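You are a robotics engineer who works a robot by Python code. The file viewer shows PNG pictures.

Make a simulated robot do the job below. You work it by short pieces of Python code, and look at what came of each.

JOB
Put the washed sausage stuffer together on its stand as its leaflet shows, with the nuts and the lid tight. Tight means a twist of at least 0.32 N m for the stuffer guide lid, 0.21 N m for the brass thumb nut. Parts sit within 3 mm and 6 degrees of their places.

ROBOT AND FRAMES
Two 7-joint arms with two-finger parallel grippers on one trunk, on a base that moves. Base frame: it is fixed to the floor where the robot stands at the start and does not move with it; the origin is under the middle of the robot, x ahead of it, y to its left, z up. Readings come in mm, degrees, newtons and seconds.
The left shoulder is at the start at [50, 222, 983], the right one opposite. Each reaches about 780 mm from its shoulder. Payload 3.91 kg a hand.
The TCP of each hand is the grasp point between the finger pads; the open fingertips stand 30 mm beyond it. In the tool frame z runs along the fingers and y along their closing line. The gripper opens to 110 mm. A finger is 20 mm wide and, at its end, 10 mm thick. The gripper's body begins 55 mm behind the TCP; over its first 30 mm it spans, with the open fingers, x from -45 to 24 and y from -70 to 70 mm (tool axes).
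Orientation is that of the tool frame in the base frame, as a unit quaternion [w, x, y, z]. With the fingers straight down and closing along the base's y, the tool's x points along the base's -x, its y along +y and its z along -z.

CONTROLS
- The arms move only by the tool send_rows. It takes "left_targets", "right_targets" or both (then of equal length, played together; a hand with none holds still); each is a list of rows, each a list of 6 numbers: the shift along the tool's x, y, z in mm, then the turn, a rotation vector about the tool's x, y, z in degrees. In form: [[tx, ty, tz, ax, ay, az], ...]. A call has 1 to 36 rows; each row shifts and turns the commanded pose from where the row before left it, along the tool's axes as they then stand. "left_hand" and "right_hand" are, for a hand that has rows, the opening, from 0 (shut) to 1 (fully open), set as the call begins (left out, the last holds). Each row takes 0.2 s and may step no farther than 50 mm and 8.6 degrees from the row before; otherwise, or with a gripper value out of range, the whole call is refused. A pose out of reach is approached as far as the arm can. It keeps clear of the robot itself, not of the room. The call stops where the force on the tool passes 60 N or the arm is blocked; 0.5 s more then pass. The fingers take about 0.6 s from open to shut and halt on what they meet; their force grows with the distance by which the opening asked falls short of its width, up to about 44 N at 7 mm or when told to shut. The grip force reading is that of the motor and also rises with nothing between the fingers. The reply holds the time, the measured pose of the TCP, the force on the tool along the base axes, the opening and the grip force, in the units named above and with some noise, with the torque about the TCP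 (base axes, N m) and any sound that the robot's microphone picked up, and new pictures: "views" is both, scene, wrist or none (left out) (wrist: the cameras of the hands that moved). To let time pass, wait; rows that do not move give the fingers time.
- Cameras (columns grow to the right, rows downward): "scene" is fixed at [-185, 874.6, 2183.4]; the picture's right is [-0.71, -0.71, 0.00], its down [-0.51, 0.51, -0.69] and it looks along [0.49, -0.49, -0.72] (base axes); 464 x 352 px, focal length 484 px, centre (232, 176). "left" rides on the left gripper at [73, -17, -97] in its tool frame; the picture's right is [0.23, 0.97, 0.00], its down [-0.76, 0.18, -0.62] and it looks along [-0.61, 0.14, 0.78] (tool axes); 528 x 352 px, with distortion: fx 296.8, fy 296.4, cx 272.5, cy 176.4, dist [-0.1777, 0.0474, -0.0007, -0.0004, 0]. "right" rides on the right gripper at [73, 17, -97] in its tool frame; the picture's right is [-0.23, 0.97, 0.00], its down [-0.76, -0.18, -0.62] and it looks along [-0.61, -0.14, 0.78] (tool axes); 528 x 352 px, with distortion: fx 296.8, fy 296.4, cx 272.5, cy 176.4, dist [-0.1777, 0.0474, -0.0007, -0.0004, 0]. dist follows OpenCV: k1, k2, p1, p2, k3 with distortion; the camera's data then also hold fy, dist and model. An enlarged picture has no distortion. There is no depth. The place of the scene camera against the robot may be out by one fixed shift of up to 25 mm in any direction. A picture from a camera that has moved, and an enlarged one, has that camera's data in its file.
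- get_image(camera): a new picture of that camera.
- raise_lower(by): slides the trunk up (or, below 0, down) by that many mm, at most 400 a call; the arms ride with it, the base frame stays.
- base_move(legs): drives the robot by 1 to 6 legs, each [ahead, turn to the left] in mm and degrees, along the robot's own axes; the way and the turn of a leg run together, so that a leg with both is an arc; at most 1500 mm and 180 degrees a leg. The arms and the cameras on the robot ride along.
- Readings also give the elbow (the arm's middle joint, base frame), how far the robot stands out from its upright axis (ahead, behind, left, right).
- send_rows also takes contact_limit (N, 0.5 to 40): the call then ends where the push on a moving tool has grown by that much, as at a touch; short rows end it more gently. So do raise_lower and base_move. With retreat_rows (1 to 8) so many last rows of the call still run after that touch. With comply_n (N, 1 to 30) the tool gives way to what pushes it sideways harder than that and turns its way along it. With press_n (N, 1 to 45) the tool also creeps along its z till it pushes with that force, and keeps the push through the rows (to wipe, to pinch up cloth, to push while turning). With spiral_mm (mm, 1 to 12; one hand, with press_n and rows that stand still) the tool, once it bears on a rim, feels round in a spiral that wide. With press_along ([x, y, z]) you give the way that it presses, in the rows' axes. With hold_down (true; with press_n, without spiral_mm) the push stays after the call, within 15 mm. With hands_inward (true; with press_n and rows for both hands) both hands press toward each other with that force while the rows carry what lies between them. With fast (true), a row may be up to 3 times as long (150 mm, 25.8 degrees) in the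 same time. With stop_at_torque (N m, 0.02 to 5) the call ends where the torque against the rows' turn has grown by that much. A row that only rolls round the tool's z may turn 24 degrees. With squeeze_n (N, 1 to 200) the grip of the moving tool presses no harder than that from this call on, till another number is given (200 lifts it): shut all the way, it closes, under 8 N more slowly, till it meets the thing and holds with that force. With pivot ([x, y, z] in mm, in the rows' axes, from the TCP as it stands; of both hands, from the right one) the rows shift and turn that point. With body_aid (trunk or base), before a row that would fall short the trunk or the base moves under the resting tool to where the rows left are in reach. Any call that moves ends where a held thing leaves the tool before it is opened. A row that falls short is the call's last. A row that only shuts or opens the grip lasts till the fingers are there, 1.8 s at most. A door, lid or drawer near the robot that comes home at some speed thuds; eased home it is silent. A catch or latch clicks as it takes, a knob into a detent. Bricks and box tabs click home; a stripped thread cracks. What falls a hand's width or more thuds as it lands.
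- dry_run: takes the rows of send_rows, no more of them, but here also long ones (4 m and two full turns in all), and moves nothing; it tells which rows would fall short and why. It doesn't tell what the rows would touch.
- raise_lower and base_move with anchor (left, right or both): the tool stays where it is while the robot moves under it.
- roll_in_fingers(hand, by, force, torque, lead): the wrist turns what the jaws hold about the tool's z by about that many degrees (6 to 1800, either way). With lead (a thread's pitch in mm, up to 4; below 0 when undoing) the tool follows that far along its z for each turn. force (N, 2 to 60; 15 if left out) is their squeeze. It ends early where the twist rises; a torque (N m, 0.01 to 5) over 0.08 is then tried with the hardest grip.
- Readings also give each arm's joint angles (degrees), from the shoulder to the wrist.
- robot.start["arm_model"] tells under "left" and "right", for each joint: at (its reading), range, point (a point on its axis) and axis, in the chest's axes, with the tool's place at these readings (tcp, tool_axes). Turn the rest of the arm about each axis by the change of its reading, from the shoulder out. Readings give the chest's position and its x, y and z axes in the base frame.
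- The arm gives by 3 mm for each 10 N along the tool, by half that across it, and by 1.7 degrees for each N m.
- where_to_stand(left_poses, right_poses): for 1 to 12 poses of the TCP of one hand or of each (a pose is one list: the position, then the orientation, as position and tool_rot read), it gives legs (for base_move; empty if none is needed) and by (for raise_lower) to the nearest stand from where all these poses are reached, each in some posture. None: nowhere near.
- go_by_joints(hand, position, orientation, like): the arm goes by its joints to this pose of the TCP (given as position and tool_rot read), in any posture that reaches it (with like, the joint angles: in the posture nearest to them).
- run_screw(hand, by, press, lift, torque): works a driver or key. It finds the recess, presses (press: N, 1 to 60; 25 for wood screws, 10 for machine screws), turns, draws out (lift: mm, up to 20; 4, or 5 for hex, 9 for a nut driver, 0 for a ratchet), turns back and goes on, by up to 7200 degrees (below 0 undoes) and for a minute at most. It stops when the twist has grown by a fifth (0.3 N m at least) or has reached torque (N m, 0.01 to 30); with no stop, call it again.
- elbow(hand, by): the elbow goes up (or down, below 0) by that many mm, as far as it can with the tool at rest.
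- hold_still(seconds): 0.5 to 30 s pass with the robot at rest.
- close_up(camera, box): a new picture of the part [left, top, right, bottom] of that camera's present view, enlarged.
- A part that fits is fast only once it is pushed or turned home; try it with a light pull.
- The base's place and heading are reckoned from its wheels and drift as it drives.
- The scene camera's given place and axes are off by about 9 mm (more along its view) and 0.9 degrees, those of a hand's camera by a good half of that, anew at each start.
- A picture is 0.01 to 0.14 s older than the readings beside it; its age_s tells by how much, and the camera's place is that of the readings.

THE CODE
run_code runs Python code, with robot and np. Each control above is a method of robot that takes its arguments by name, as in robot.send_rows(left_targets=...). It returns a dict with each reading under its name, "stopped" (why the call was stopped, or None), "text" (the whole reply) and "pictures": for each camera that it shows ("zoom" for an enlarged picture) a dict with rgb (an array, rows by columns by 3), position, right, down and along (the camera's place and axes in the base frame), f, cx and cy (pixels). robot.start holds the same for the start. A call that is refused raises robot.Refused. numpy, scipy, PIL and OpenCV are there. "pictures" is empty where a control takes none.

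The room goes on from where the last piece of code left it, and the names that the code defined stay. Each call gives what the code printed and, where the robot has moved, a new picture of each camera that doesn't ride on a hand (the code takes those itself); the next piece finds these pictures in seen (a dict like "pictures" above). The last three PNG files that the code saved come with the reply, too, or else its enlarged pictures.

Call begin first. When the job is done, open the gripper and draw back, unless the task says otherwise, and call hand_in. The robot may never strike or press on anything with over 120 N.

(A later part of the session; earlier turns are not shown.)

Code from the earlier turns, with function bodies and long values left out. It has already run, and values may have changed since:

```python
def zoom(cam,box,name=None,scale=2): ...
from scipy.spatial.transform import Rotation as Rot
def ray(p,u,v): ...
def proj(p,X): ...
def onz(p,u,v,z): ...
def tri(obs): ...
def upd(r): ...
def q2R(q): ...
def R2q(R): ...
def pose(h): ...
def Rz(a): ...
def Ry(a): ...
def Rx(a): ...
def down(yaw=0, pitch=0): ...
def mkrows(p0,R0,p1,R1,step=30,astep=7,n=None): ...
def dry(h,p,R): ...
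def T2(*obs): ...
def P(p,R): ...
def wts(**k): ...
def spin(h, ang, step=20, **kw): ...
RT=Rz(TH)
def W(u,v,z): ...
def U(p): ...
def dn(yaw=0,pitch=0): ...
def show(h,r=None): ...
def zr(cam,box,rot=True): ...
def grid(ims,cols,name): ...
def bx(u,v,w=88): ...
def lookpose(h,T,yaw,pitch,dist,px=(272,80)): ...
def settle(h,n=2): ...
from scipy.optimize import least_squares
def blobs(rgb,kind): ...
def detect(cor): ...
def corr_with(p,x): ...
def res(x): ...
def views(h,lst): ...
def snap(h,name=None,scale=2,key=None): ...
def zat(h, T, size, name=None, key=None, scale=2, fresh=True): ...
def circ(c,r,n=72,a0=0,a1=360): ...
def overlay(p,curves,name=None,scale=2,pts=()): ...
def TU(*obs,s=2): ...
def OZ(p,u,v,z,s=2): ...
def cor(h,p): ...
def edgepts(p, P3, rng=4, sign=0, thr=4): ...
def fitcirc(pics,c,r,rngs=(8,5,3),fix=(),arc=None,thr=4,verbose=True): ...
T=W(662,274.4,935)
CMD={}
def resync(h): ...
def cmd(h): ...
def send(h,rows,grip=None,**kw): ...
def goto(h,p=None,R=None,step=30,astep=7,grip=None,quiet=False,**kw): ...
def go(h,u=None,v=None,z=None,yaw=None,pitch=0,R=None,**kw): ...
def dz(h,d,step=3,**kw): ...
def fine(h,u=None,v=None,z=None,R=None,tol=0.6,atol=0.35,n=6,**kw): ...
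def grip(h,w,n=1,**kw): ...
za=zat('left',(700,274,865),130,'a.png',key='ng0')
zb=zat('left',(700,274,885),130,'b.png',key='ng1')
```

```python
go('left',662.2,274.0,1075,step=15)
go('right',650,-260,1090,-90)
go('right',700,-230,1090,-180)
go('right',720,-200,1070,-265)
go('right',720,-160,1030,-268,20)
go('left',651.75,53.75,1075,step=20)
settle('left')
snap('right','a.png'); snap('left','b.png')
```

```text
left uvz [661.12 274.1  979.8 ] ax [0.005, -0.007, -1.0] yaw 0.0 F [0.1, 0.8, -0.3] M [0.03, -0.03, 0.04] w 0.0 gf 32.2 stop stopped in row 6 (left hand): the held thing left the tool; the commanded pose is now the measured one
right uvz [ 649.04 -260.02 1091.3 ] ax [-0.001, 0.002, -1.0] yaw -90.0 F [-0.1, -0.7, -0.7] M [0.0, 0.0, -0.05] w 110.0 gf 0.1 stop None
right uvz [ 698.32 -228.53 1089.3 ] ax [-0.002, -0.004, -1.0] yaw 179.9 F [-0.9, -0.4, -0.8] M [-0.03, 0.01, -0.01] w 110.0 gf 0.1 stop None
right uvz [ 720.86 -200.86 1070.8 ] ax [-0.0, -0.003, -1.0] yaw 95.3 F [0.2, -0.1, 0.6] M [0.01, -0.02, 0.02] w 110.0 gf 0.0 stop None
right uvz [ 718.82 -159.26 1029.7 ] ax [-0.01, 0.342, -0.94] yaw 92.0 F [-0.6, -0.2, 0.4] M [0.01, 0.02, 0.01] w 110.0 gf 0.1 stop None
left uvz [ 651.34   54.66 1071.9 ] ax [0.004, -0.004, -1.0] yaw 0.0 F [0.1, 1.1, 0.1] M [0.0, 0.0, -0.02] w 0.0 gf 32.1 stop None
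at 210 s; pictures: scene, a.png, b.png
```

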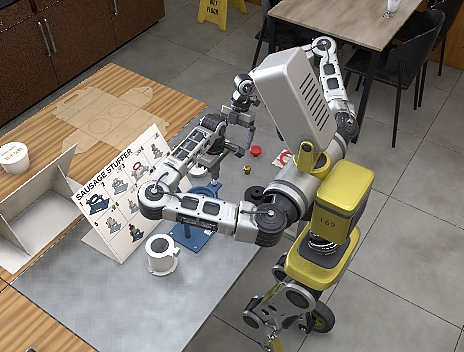

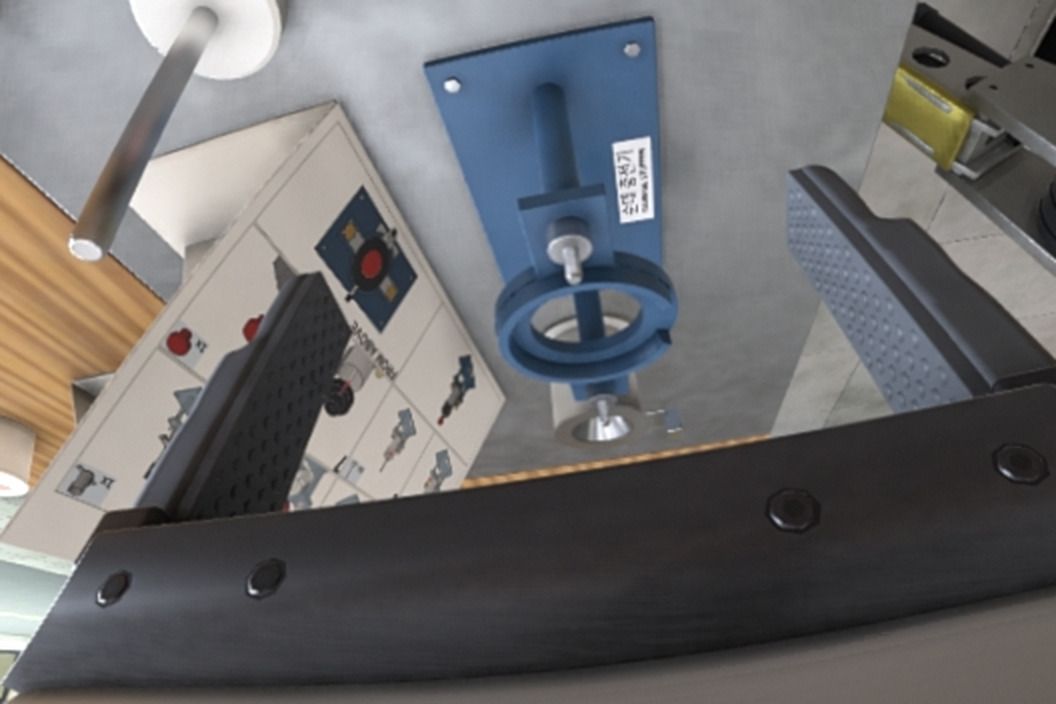

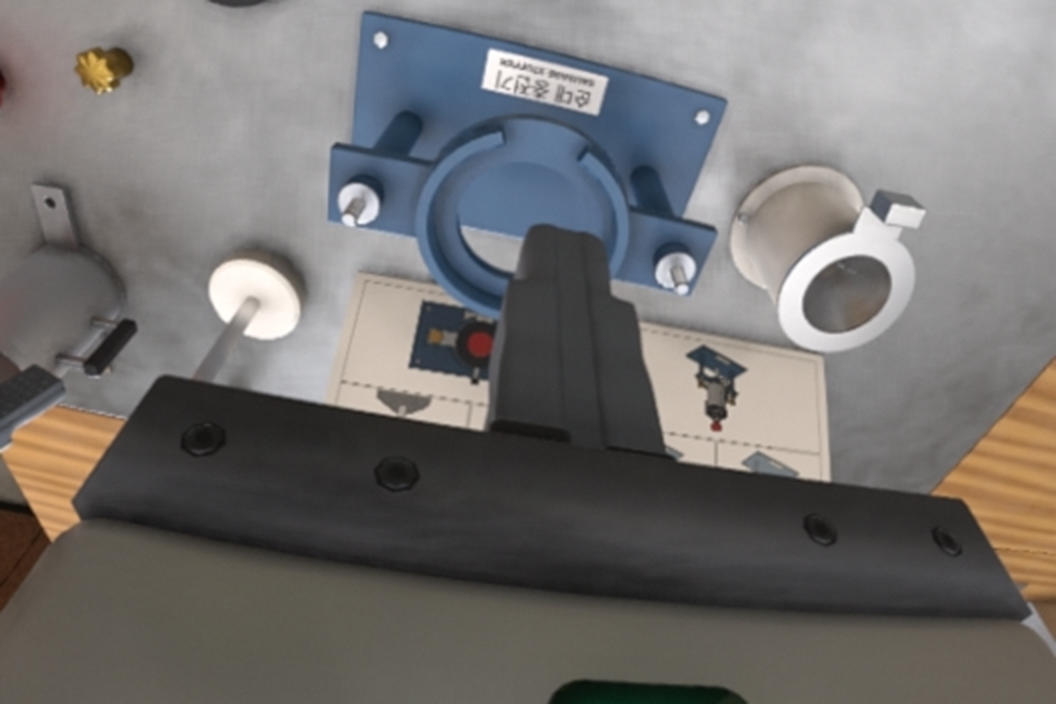

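```python
_send=send
class Stop(Exception): pass
def send(h,rows,grip=None,**kw):
    r=_send(h,rows,grip,**kw)
    for l in r['text'].split('\n'):
        if any(w in l for w in('sound','heard','click','thud','crack')): print('  SOUND:',l)
    if r['stopped'] and ('left the tool' in r['stopped'] or not any(k in kw for k in('contact_limit','stop_at_torque','spiral_mm','press_n'))):
        show(h); raise Stop(r['stopped'])
    return r
fitcirc([za],(730.8,273.9,863.3),30.73,fix='r',arc=[(110,230)],rngs=(6,3))
fitcirc([zb],(730.8,273.2,885),30.73,fix='r',arc=[(110,230)],rngs=(6,3))
fitcirc([za],(730.8,273.9,863.3),30.73,fix='rz',arc=[(110,230)],rngs=(6,3))
fitcirc([zb],(730.8,273.2,885),30.73,fix='rz',arc=[(110,230)],rngs=(6,3))
go('left',660,300,1010,-10,0,grip=1); settle('left')
n2=zat('left',(720,275,870),200,'a.png')
go('left',700,350,940,-90,15); settle('left')
n1=zat('left',(715,275,860),200,'b.png')
```

```text
circle [729.97 273.12 863.72  30.73] n 59 med 0.22
circle [729.4  271.54 884.06  30.73] n 59 med 0.16
circle [730.32 273.23 863.3   30.73] n 60 med 0.21
circle [728.61 271.28 885.    30.73] n 59 med 0.16
left uvz [ 659.98  301.41 1009.2 ] ax [-0.001, -0.004, -1.0] yaw -10.2 F [0.5, -0.3, 0.8] M [-0.06, 0.01, 0.04] w 110.2 gf 0.1 stop None
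left uvz [702.75 349.17 942.8 ] ax [0.001, -0.262, -0.965] yaw -89.8 F [-0.5, -0.4, 0.7] M [0.01, -0.01, -0.05] w 110.2 gf 0.0 stop None
at 216 s; pictures: scene, a.png, b.png
```

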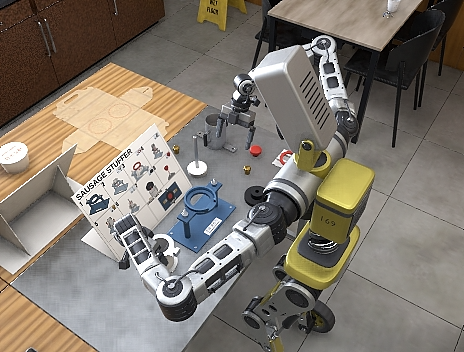

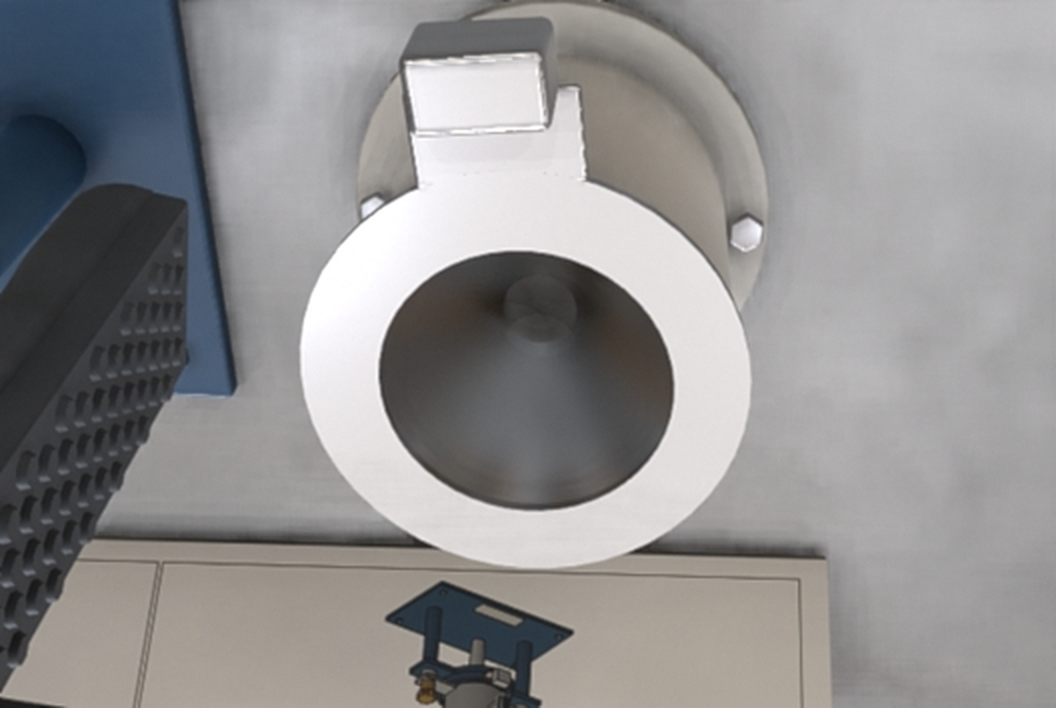

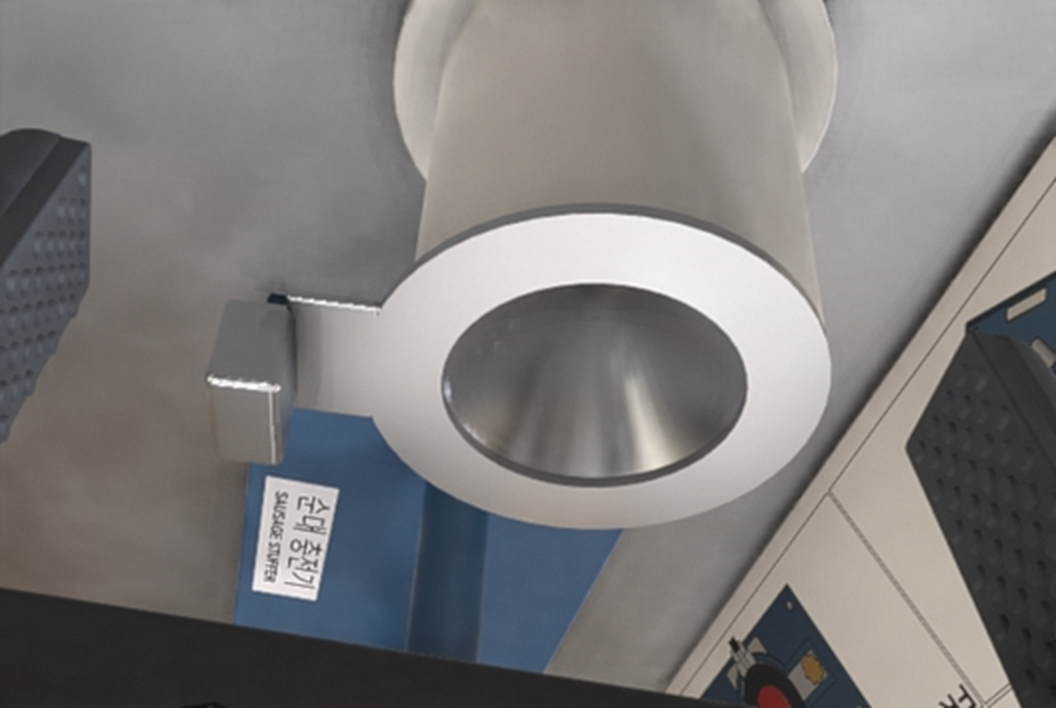

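```python
ci=fitcirc([n1,n2],(730.8,273.9,863.3),30.7); co=fitcirc([n1,n2],ci,46.8,arc=[(-150,150)]*2)
a=TU((n1,279,385),(n2,549,130)); b=TU((n1,283,463),(n2,412,136)); c=TU((n1,208,378),(n2,541,55)); d=TU((n1,219,458),(n2,403,61))
print(a,b,c,d)
print('block bottom outer +v',TU((n1,226,302),(n2,549,17)))
bc=(a[0]+b[0]+c[0]+d[0])/4; print(bc,np.degrees(np.arctan2(co[1]-bc[1],co[0]-bc[0])))
print(TU((n1,380,311),(n2,586,182)),TU((n1,371,416),(n2,419,187)))
```

```text
circle [729.65 270.89 860.62  31.01] n 180 med 0.34
circle [729.72 270.93 860.65  47.3 ] n 180 med 0.5
(array([668.11, 276.94, 878.72]), [0.1, 0.1]) (array([670.56, 253.19, 878.45]), [0.3, 0.3]) (array([655.37, 275.72, 879.24]), [0.1, 0.1]) (array([657.87, 252.58, 879.43]), [0.5, 0.5])
block bottom outer +v (array([654.81, 275.74, 859.54]), [0.2, 0.2])
[662.97 264.61 878.96] 5.40901849758899
(array([684.05, 282.78, 860.75]), [0.1, 0.1]) (array([686.68, 250.97, 860.49]), [0.1, 0.1])
at 216 s; pictures: none, as the robot has not moved
```

```python
go('left',735,330,1010,-90,0); settle('left')
n4=zat('left',(730,272,870),220)
go('left',700,270,1020,0,0)
go('left',718,209,1010,70,0); settle('left')
n3=zat('left',(730,272,870),220,'b.png')
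ci=fitcirc([n1,n2,n3,n4],(730,271,863.3),30.7); co=fitcirc([n1,n2,n3,n4],ci,46.8,arc=[(-150,150)]*4)
for p in (n1,n2,n3,n4): fitcirc([p],ci,30.73,fix='r'); fitcirc([p],(ci[0],ci[1],863.3),30.73,fix='rz')
overlay(n4,[circ(co[:3],co[3])],'a.png',pts=[a[0],b[0],c[0],d[0]])
```

```text
left uvz [ 735.72  329.92 1013.  ] ax [0.002, 0.001, -1.0] yaw -90.2 F [0.3, -0.4, 0.2] M [-0.01, 0.02, -0.02] w 110.2 gf 0.1 stop None
left uvz [ 699.67  268.39 1019.4 ] ax [0.004, 0.002, -1.0] yaw 0.6 F [0.6, 0.7, -0.3] M [0.0, 0.0, 0.0] w 110.2 gf 0.1 stop None
left uvz [ 718.52  209.49 1008.7 ] ax [0.001, 0.003, -1.0] yaw 70.3 F [0.8, -1.1, 1.0] M [-0.03, -0.0, 0.0] w 110.2 gf 0.0 stop None
circle [729.89 270.88 860.72  31.14] n 312 med 0.59
circle [730.   270.91 860.76  47.37] n 310 med 0.61
circle [729.2  273.56 863.29  30.73] n 90 med 0.19
circle [729.19 273.57 863.3   30.73] n 90 med 0.22
circle [728.54 271.09 862.2   30.73] n 90 med 0.24
circle [727.94 271.18 863.3   30.73] n 90 med 0.26
circle [730.59 270.3  862.15  30.73] n 90 med 0.24
circle [730.52 269.71 863.3   30.73] n 90 med 0.26
circle [728.65 271.38 864.    30.73] n 90 med 0.24
circle [728.68 271.03 863.3   30.73] n 90 med 0.24
at 224 s; pictures: scene, b.png, a.png
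```

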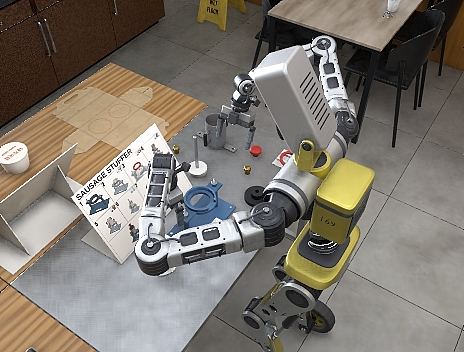

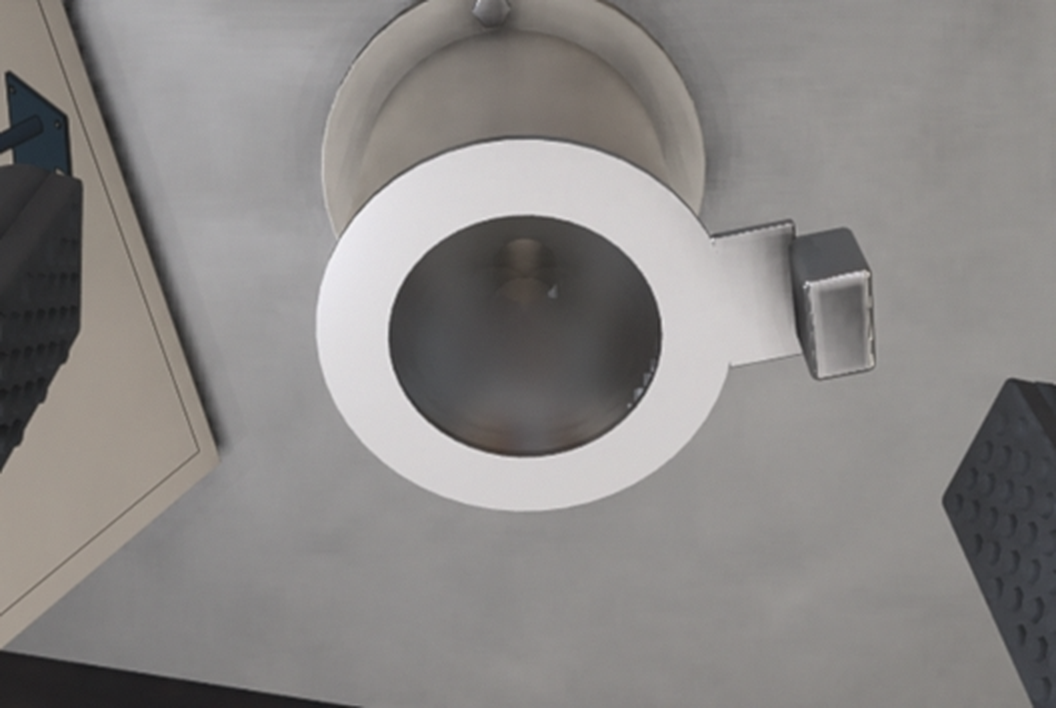

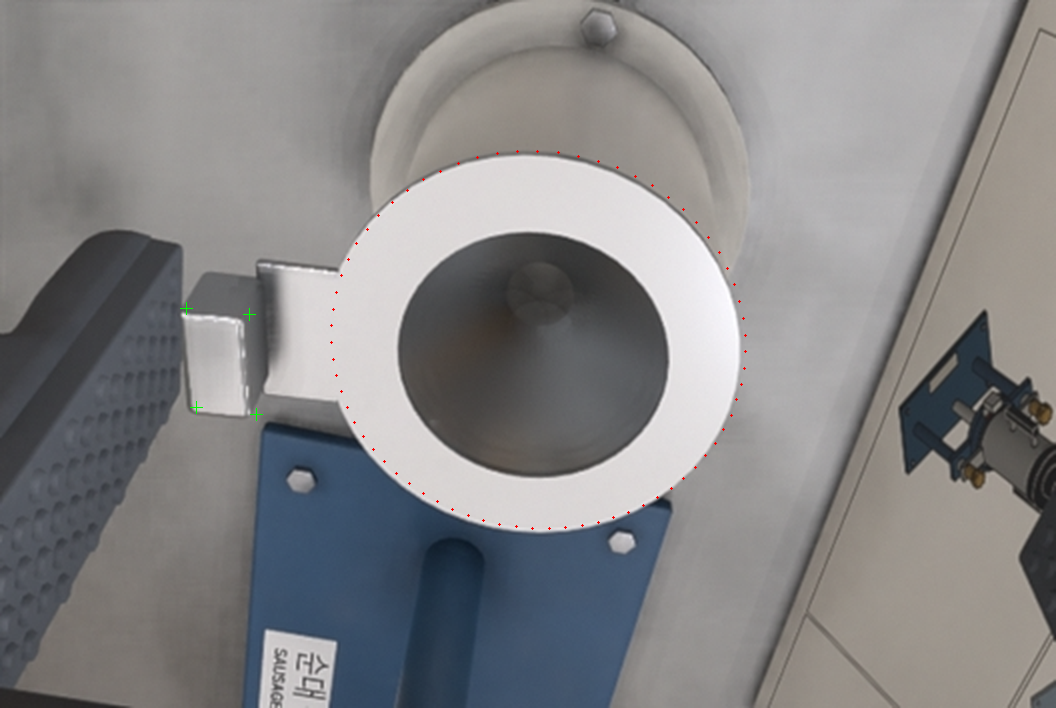

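```python
go('left',680,265,1000,0,0,grip=27/110)
go('left',662.2,264.9,950,-84.6,0)
fine('left',662.2,264.9,918,dn(-84.6))
zat('left',(665,265,880),130,'a.png')
fine('left',662.2,264.9,894.6,dn(-84.6),contact_limit=3)
zat('left',(690,265,870),160,'b.png')
```

```text
left uvz [ 680.06  263.5  1000.1 ] ax [0.004, -0.002, -1.0] yaw 0.0 F [-0.0, -0.6, 0.1] M [-0.01, -0.03, -0.02] w 27.6 gf 0.1 stop None
left uvz [662.24 265.28 951.2 ] ax [0.003, 0.003, -1.0] yaw -84.6 F [0.2, 0.4, 0.3] M [0.01, 0.02, 0.0] w 27.6 gf 0.2 stop None
left uvz [661.69 265.09 918.5 ] ax [-0.003, 0.0, -1.0] yaw -84.8 F [0.5, -0.3, -0.5] M [0.02, -0.01, -0.03] w 27.6 gf 0.1 stop None
left uvz [662.05 265.32 893.9 ] ax [-0.003, 0.0, -1.0] yaw -84.8 F [0.6, 0.1, 0.9] M [-0.01, -0.03, 0.01] w 27.6 gf 0.1 stop None
at 235 s; pictures: scene, a.png, b.png
```

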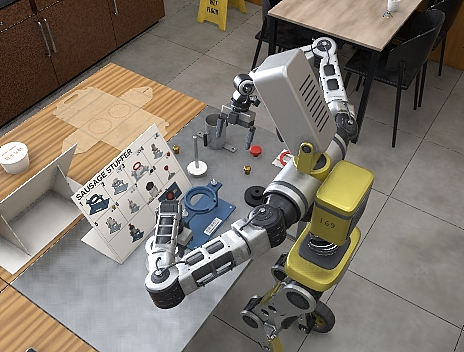

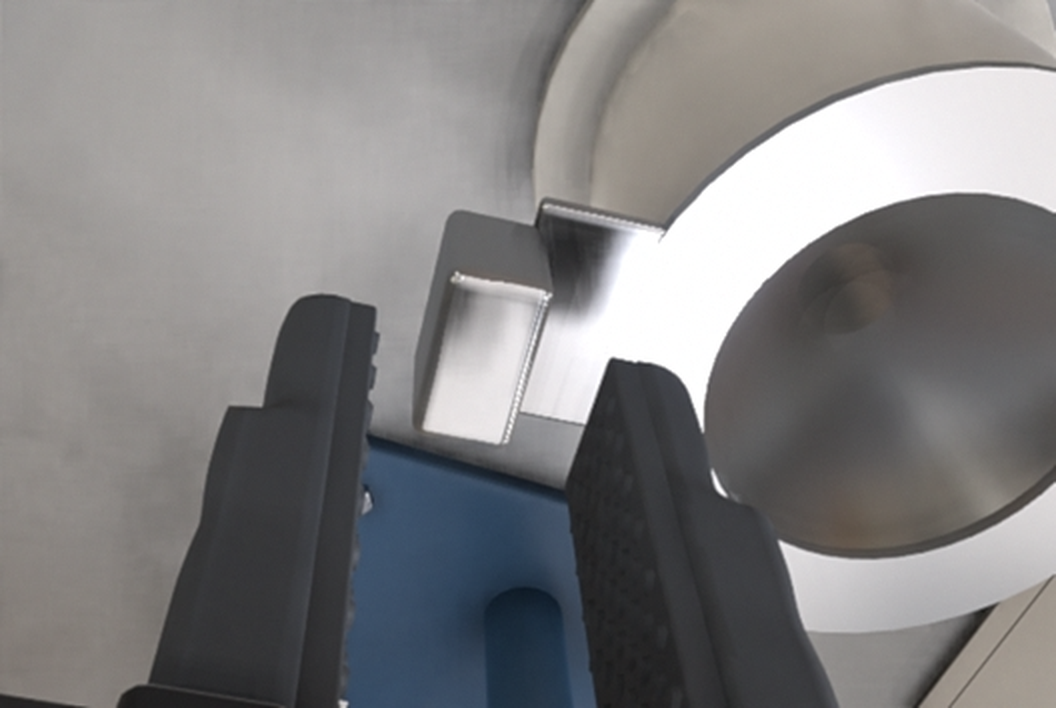

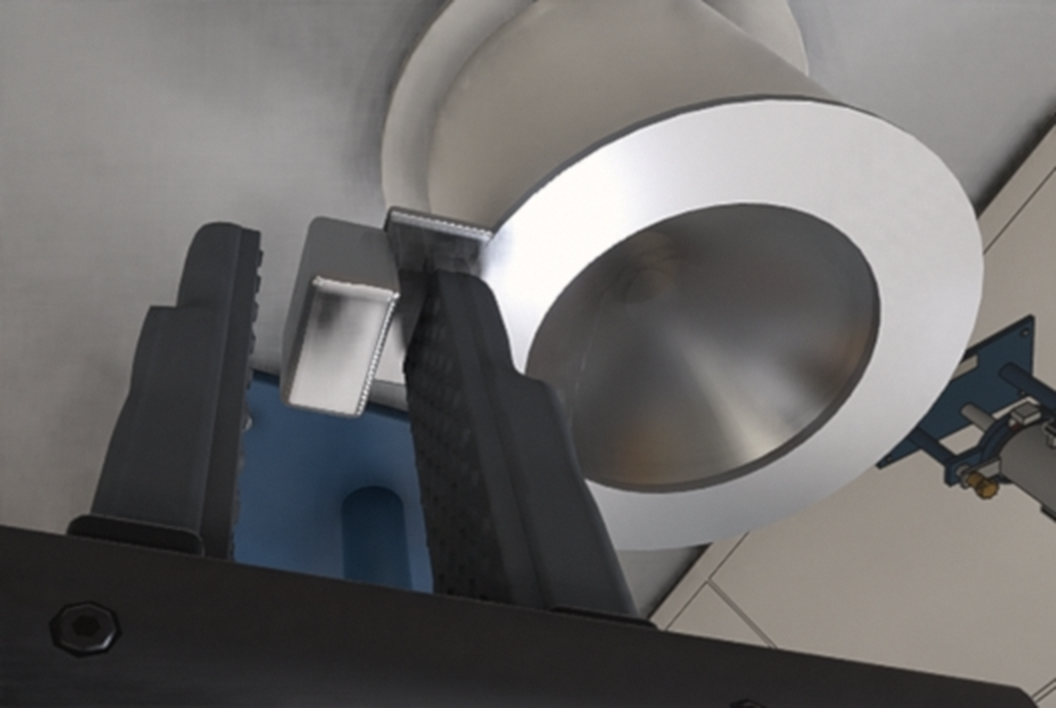

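```python
def zbox(h,box): return cor(h,robot.close_up(camera=h,box=[float(b) for b in box])['pictures']['zoom'])
def tcirc(c,r,tilt,n=90,a0=0,a1=360,h=0):
    P3=circ((0,0,h),r,n,a0,a1); return P3@Rot.from_rotvec(np.radians([tilt[0],tilt[1],0])).as_matrix().T+np.array(c)
def fitt(pics,c,specs,tilt=(0,0),rngs=(8,5,3),fix=(),thr=4,verbose=True):
    # specs: list of (r,h,a0,a1) (same for all pics) or per-pic lists
    x=np.array(list(c)+list(tilt),float); free=[i for i in range(5) if 'uvzab'[i] not in fix]
    SP=specs if isinstance(specs[0],list) else [specs]*len(pics)
    for rng in rngs:
        E=[(p,sp,edgepts(p,tcirc(x[:3],sp[0],x[3:],90,sp[2],sp[3],sp[1]),rng,thr=thr)) for p,S_ in zip(pics,SP) for sp in S_]
        def f(y):
            xx=x.copy(); xx[free]=y; o=[]
            for p,sp,e in E:
                if not e: continue
                q=proj(p,tcirc(xx[:3],sp[0],xx[3:],90,sp[2],sp[3],sp[1])@RT.T); idx=[k[0] for k in e]
                o+=list(((q[idx]-np.array([k[1] for k in e]))*np.array([k[2] for k in e])).sum(1))
            return np.array(o)
        s_=least_squares(f,x[free],loss='cauchy',f_scale=0.7); x[free]=s_.x
    if verbose: print('fit',x,'n',len(s_.fun),'med',round(float(np.median(abs(s_.fun))),2))
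    return x
NB=[220,60,480,233]
off=np.array([66.9,6.3,-30.6])
def nozz(name=None):
    global off
    p=zbox('left',NB); t=U(pose('left')[0])
    x=fitt([p],t+off,[(30.73,0,-110,170),(46.84,0,-80,150)])
    off=x[:3]-t; print('  off',off,'tilt',x[3:])
    if name: overlay(p,[tcirc(x[:3],r,x[3:]) for r in(30.73,46.84)],name)
    return p
nozz()
grip('left',0,n=4,squeeze_n=200)
nozz()
dz('left',10,step=2)
nozz('a.png')
for i in range(3):
    upd(robot.hold_still(seconds=2)); show('left'); nozz('b.png')
```

```text
fit [727.72 272.81 863.     0.01  -0.37] n 168 med 0.23
  off [ 65.67   7.48 -30.9 ] tilt [ 0.01 -0.37]
left uvz [661.85 265.36 893.9 ] ax [-0.003, 0.0, -1.0] yaw -84.8 F [-0.0, -0.5, 0.3] M [0.01, -0.0, -0.01] w 13.1 gf 43.3 stop None
fit [727.59 272.84 862.99  -0.02  -0.3 ] n 171 med 0.24
  off [ 65.74   7.48 -30.91] tilt [-0.02 -0.3 ]
left uvz [662.05 265.83 903.3 ] ax [-0.003, 0.0, -1.0] yaw -84.8 F [0.3, -0.3, -1.3] M [-0.03, 0.04, 0.03] w 13.1 gf 43.7 stop None
fit [726.78 271.16 871.78  -0.02  -0.2 ] n 168 med 0.24
  off [ 64.73   5.33 -31.52] tilt [-0.02 -0.2 ]
left uvz [662.13 265.71 903.1 ] ax [-0.003, 0.0, -1.0] yaw -84.8 F [-0.1, -0.3, -0.8] M [-0.02, 0.05, 0.02] w 13.1 gf 44.0 stop None
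fit [726.8  271.09 871.51  -0.01  -0.11] n 168 med 0.24
  off [ 64.67   5.38 -31.59] tilt [-0.01 -0.11]
left uvz [662.15 265.81 903.  ] ax [-0.003, 0.0, -1.0] yaw -84.8 F [-0.3, 0.5, -0.9] M [-0.02, 0.02, 0.0] w 13.1 gf 44.6 stop None
fit [726.84 271.07 871.45  -0.08  -0.1 ] n 169 med 0.24
  off [ 64.69   5.26 -31.55] tilt [-0.08 -0.1 ]
left uvz [662.15 265.81 903.  ] ax [-0.003, 0.0, -1.0] yaw -84.8 F [0.4, -0.1, -1.8] M [-0.01, 0.04, 0.03] w 13.1 gf 44.2 stop None
fit [726.83 271.04 871.44  -0.04  -0.08] n 169 med 0.24
  off [ 64.68   5.23 -31.56] tilt [-0.04 -0.08]
at 244 s; pictures: scene, a.png, b.png
```

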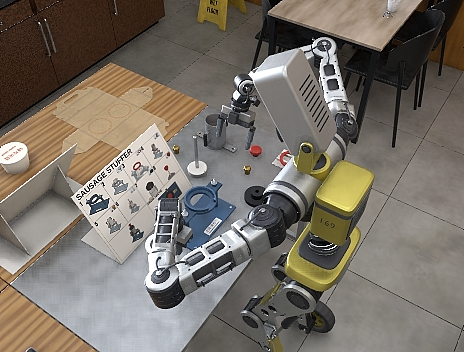

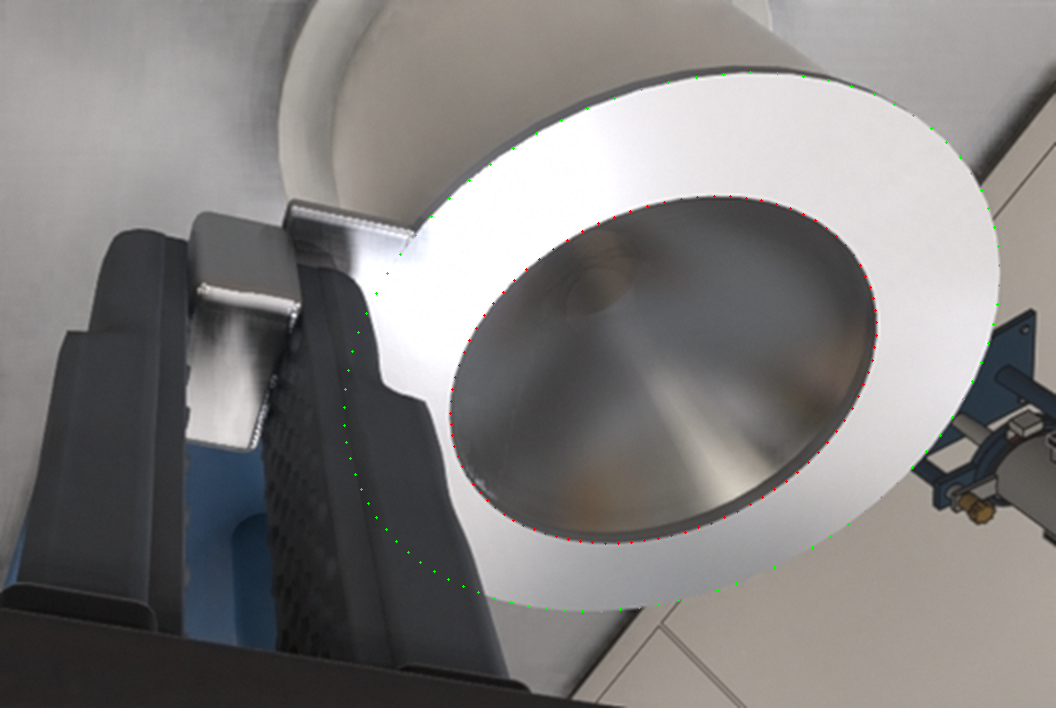

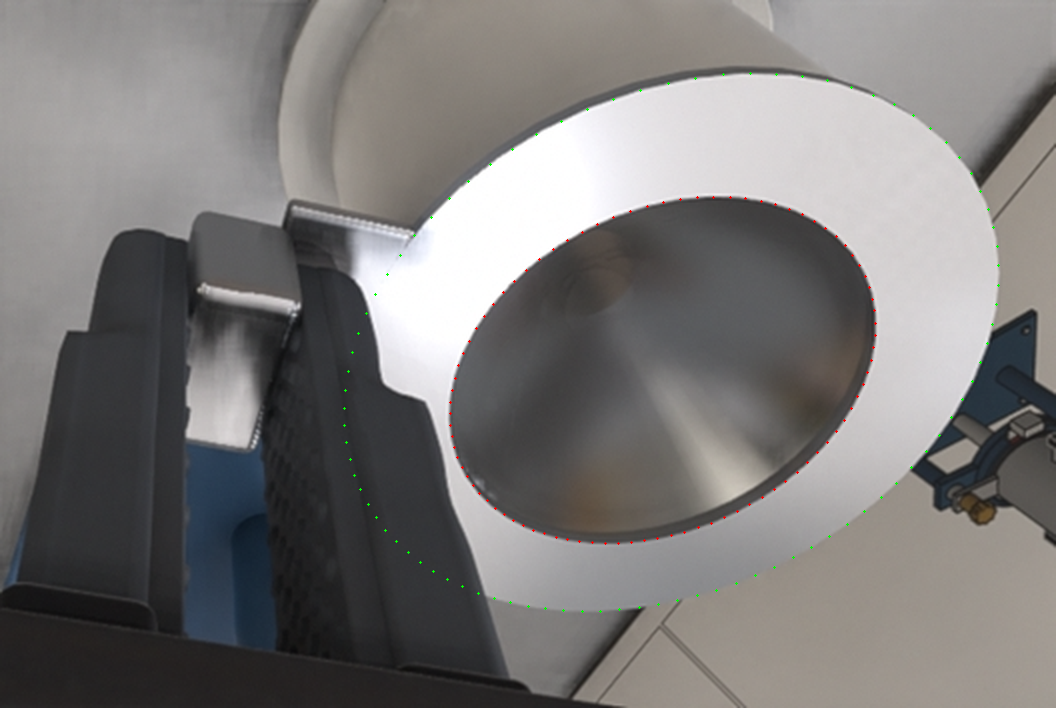

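```python
for d in (30,40,50,55):
    dz('left',d,step=5); nozz('a.png')
zoom('scene',[125,200,215,285],'b.png')
snap('right','c.png')
```

```text
left uvz [662.76 266.3  935.4 ] ax [-0.003, 0.0, -1.0] yaw -84.8 F [-0.3, 0.4, -1.1] M [-0.02, 0.06, -0.01] w 13.1 gf 44.4 stop None
fit [728.75 271.3  903.71  -0.06  -0.07] n 165 med 0.23
  off [ 65.99   5.01 -31.69] tilt [-0.06 -0.07]
left uvz [661.67 264.99 974.1 ] ax [-0.003, 0.0, -1.0] yaw -84.8 F [-0.2, 0.8, -0.8] M [-0.01, 0.06, -0.01] w 13.1 gf 44.3 stop None
fit [727.48 272.65 942.24  -0.04   0.07] n 162 med 0.25
  off [ 65.81   7.66 -31.86] tilt [-0.04  0.07]
left uvz [ 662.44  265.75 1023.5 ] ax [-0.004, -0.001, -1.0] yaw -84.8 F [0.2, -0.2, -1.8] M [-0.01, 0.04, -0.02] w 13.1 gf 43.7 stop None
fit [727.68 272.46 993.52  -0.18  -0.12] n 172 med 0.24
  off [ 65.23   6.71 -29.98] tilt [-0.18 -0.12]
left uvz [ 660.71  264.27 1080.1 ] ax [-0.003, 0.0, -1.0] yaw -84.8 F [0.3, 0.5, -2.2] M [-0.01, 0.03, -0.01] w 13.0 gf 43.9 stop None
fit [ 727.09  270.94 1048.32   -0.12   -0.03] n 174 med 0.23
  off [ 66.39   6.66 -31.78] tilt [-0.12 -0.03]
at 252 s; pictures: scene, a.png, b.png, c.png
```

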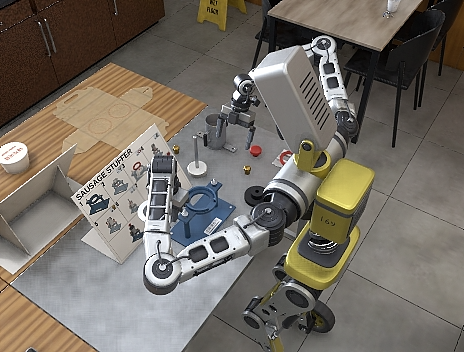

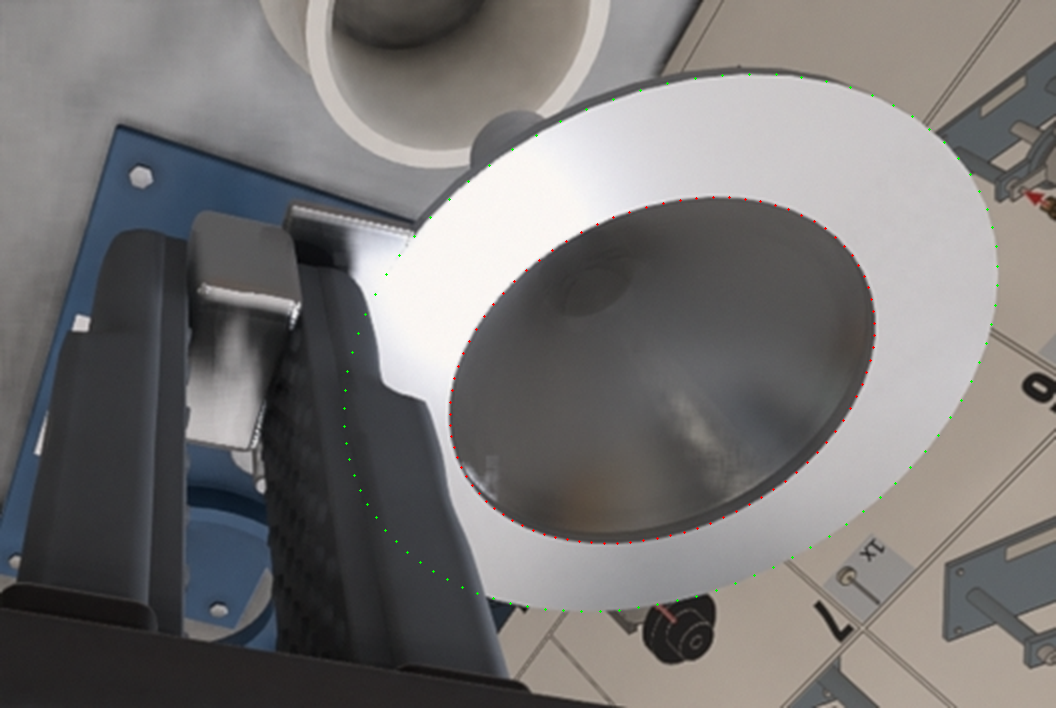

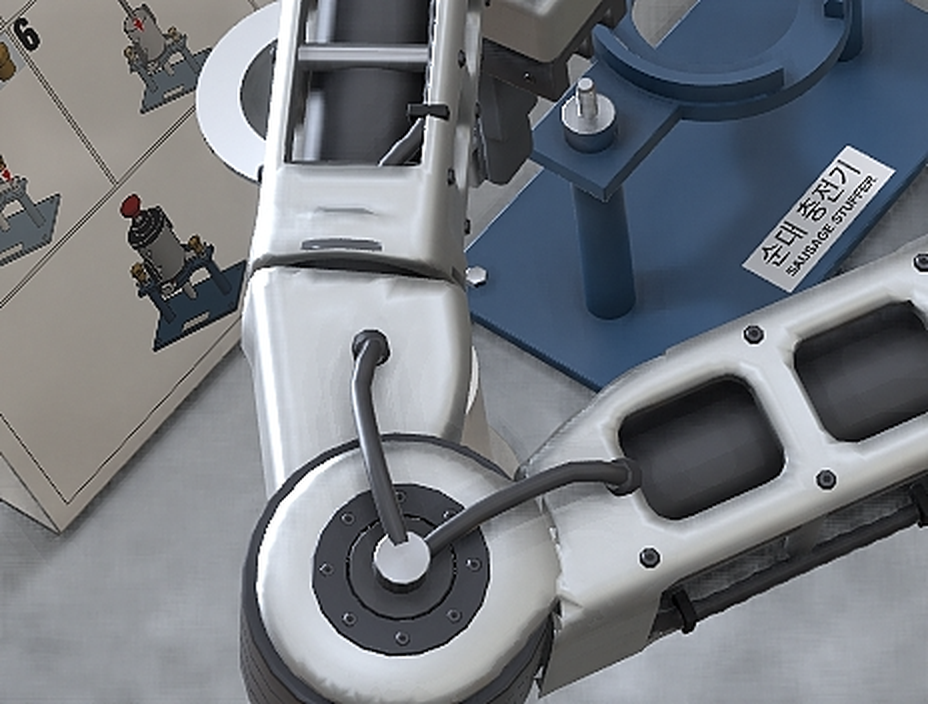

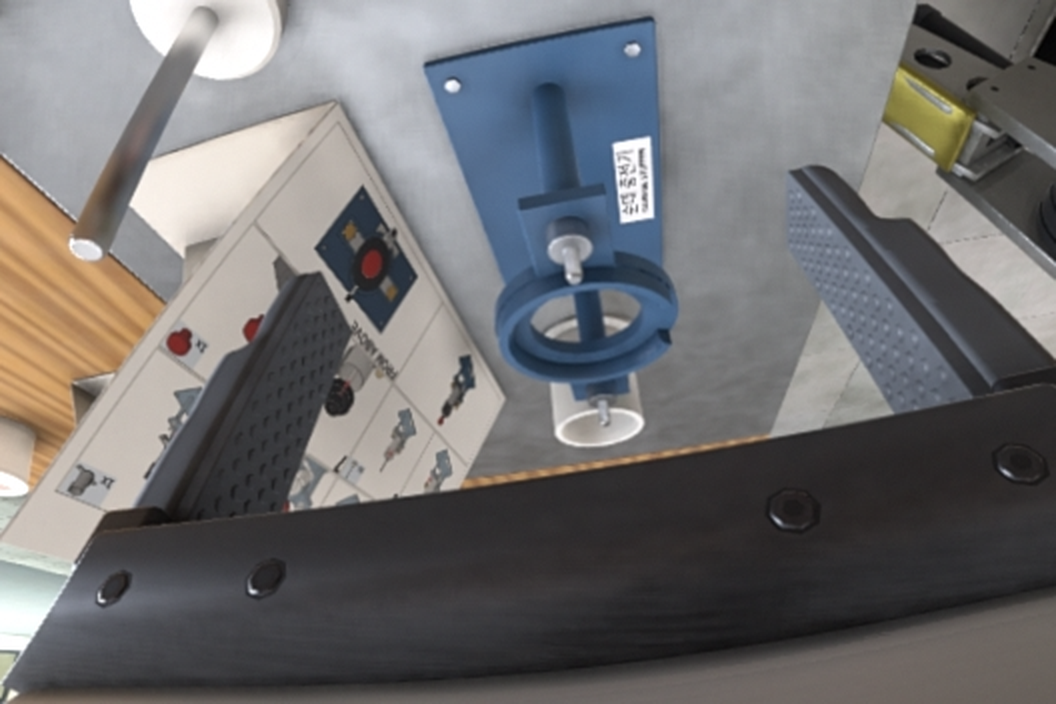

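```python
def _send(h,rows,grip=None,**kw):
    p,R=cmd(h)
    a={h+'_targets':rows}
    if grip is not None: a[h+'_hand']=float(grip)
    r=upd(robot.send_rows(**a,**kw))
    special=any(k in kw for k in('press_n','comply_n','spiral_mm','pivot','body_aid'))
    if r['stopped'] or special or 'out of reach' in r['text']:
        resync(h); return r
    for w in rows:
        p=p+R@np.array(w[:3],float); R=R@Rot.from_rotvec(np.radians(w[3:])).as_matrix()
    n=CMD[h][2]; pm,Rm=pose(h)
    if np.any(np.array(rows)!=0):
        F=np.linalg.norm(r[h+'_ft_force'])
        if np.linalg.norm(pm-p)>5 and F<4: print('  resync',U(pm-p)); resync(h); return r
        if F<6:
            n=min(n+1,25); p=p+(pm-p)/n
            if np.any(np.array(rows)[:,3:]!=0) and np.abs(np.array(rows)[:,3:]).sum()>1: R=R@Rot.from_rotvec(Rot.from_matrix(R.T@Rm).as_rotvec()/n).as_matrix()
    CMD[h]=[p,R,n]
    return r
go('left',653.9,54.0,1079,-90.35,step=10,astep=2)
go('left',653.9,54.0,1000,step=6)
snap('right','a.png')
go('left',653.9,54.0,945,step=5)
off=np.array([66,0,-31.3]); p=nozz()
x=fitt([p],(720.3,53.6,896.2),[(56.13,0,-60,150)],fix='zab')
overlay(p,[circ((720.3,53.6,896.2),56.13),circ((720.3,53.6,896.2),50.3)],'b.png')
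zat('right',(715,54,895),170,'c.png')
```

```text
left uvz [ 653.76   51.09 1079.5 ] ax [-0.002, -0.001, -1.0] yaw -90.4 F [0.6, -0.6, -1.3] M [0.01, 0.07, 0.01] w 13.0 gf 44.0 stop None
left uvz [ 653.58   53.17 1001.  ] ax [-0.0, -0.003, -1.0] yaw -90.4 F [0.2, 0.3, -1.5] M [0.01, 0.05, -0.01] w 13.0 gf 44.3 stop None
left uvz [654.77  54.45 945.  ] ax [-0.0, -0.003, -1.0] yaw -90.4 F [0.3, 1.3, -1.8] M [-0.02, 0.07, 0.02] w 13.0 gf 44.1 stop None
fit [720.68  54.17 913.33  -0.13  -0.07] n 177 med 0.24
  off [ 65.9   -0.28 -31.67] tilt [-0.13 -0.07]
fit [720.14  53.76 896.2    0.     0.  ] n 25 med 0.2
at 263 s; pictures: scene, a.png, b.png, c.png
```

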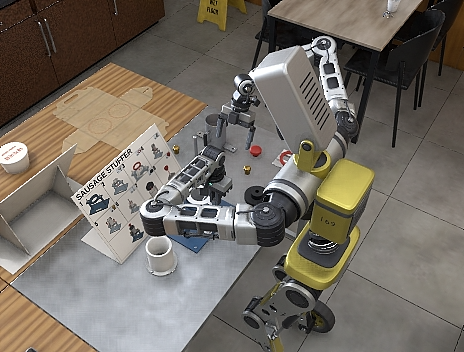

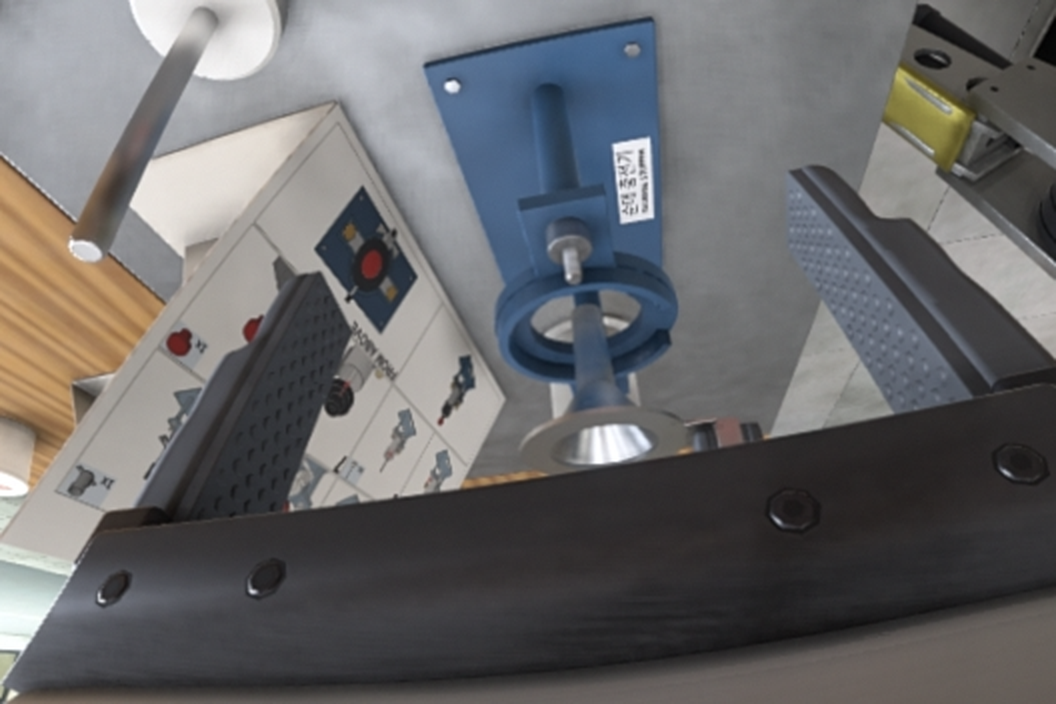

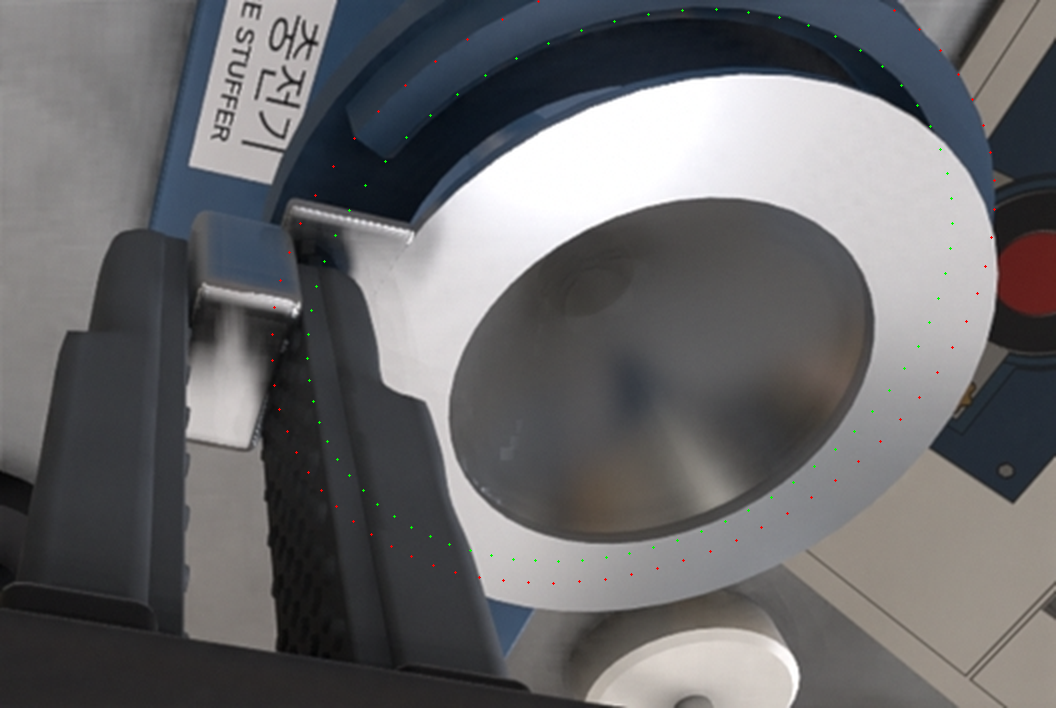

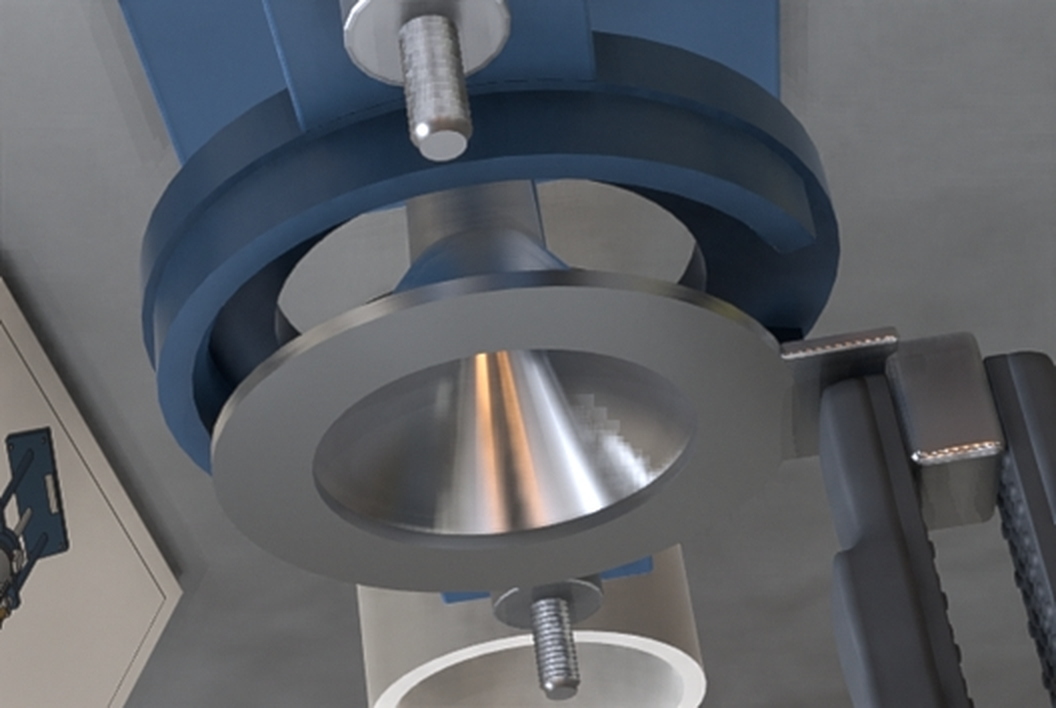

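```python
def mv(h,du=0,dv=0,dz_=0,**kw):
    p=U(cmd(h)[0]); return go(h,p[0]+du,p[1]+dv,p[2]+dz_,**kw)
mv('left',-0.5,-0.4,-18,step=3,contact_limit=4)
r=dz('left',-13,step=0.7,contact_limit=3)
upd(robot.hold_still(seconds=0.6)); show('left')
p=nozz()
overlay(p,[circ((720.3,53.6,896.2),56.13),circ((720.3,53.6,896.2),50.3)],'b.png')
zat('right',(715,54,895),170,'c.png')
```

```text
left uvz [653.85  53.93 926.6 ] ax [0.001, -0.004, -1.0] yaw -90.4 F [0.4, 0.5, -0.3] M [-0.02, 0.06, 0.04] w 13.0 gf 43.6 stop None
left uvz [653.56  53.07 920.5 ] ax [0.001, -0.002, -1.0] yaw -90.4 F [0.4, 0.5, 0.2] M [0.09, 0.01, -0.03] w 13.0 gf 43.7 stop stopped in row 15 (left hand): the force on the tool changed by as much as was asked; the commanded pose now lies on the row's line, as far along as the tool got
left uvz [653.56  53.07 920.5 ] ax [0.001, -0.002, -1.0] yaw -90.4 F [-0.3, -0.3, 0.3] M [0.06, -0.0, -0.01] w 13.0 gf 44.1 stop None
fit [720.55  53.16 888.12  -0.07  -0.12] n 139 med 0.18
  off [ 66.99   0.09 -32.38] tilt [-0.07 -0.12]
at 269 s; pictures: scene, b.png, c.png
```

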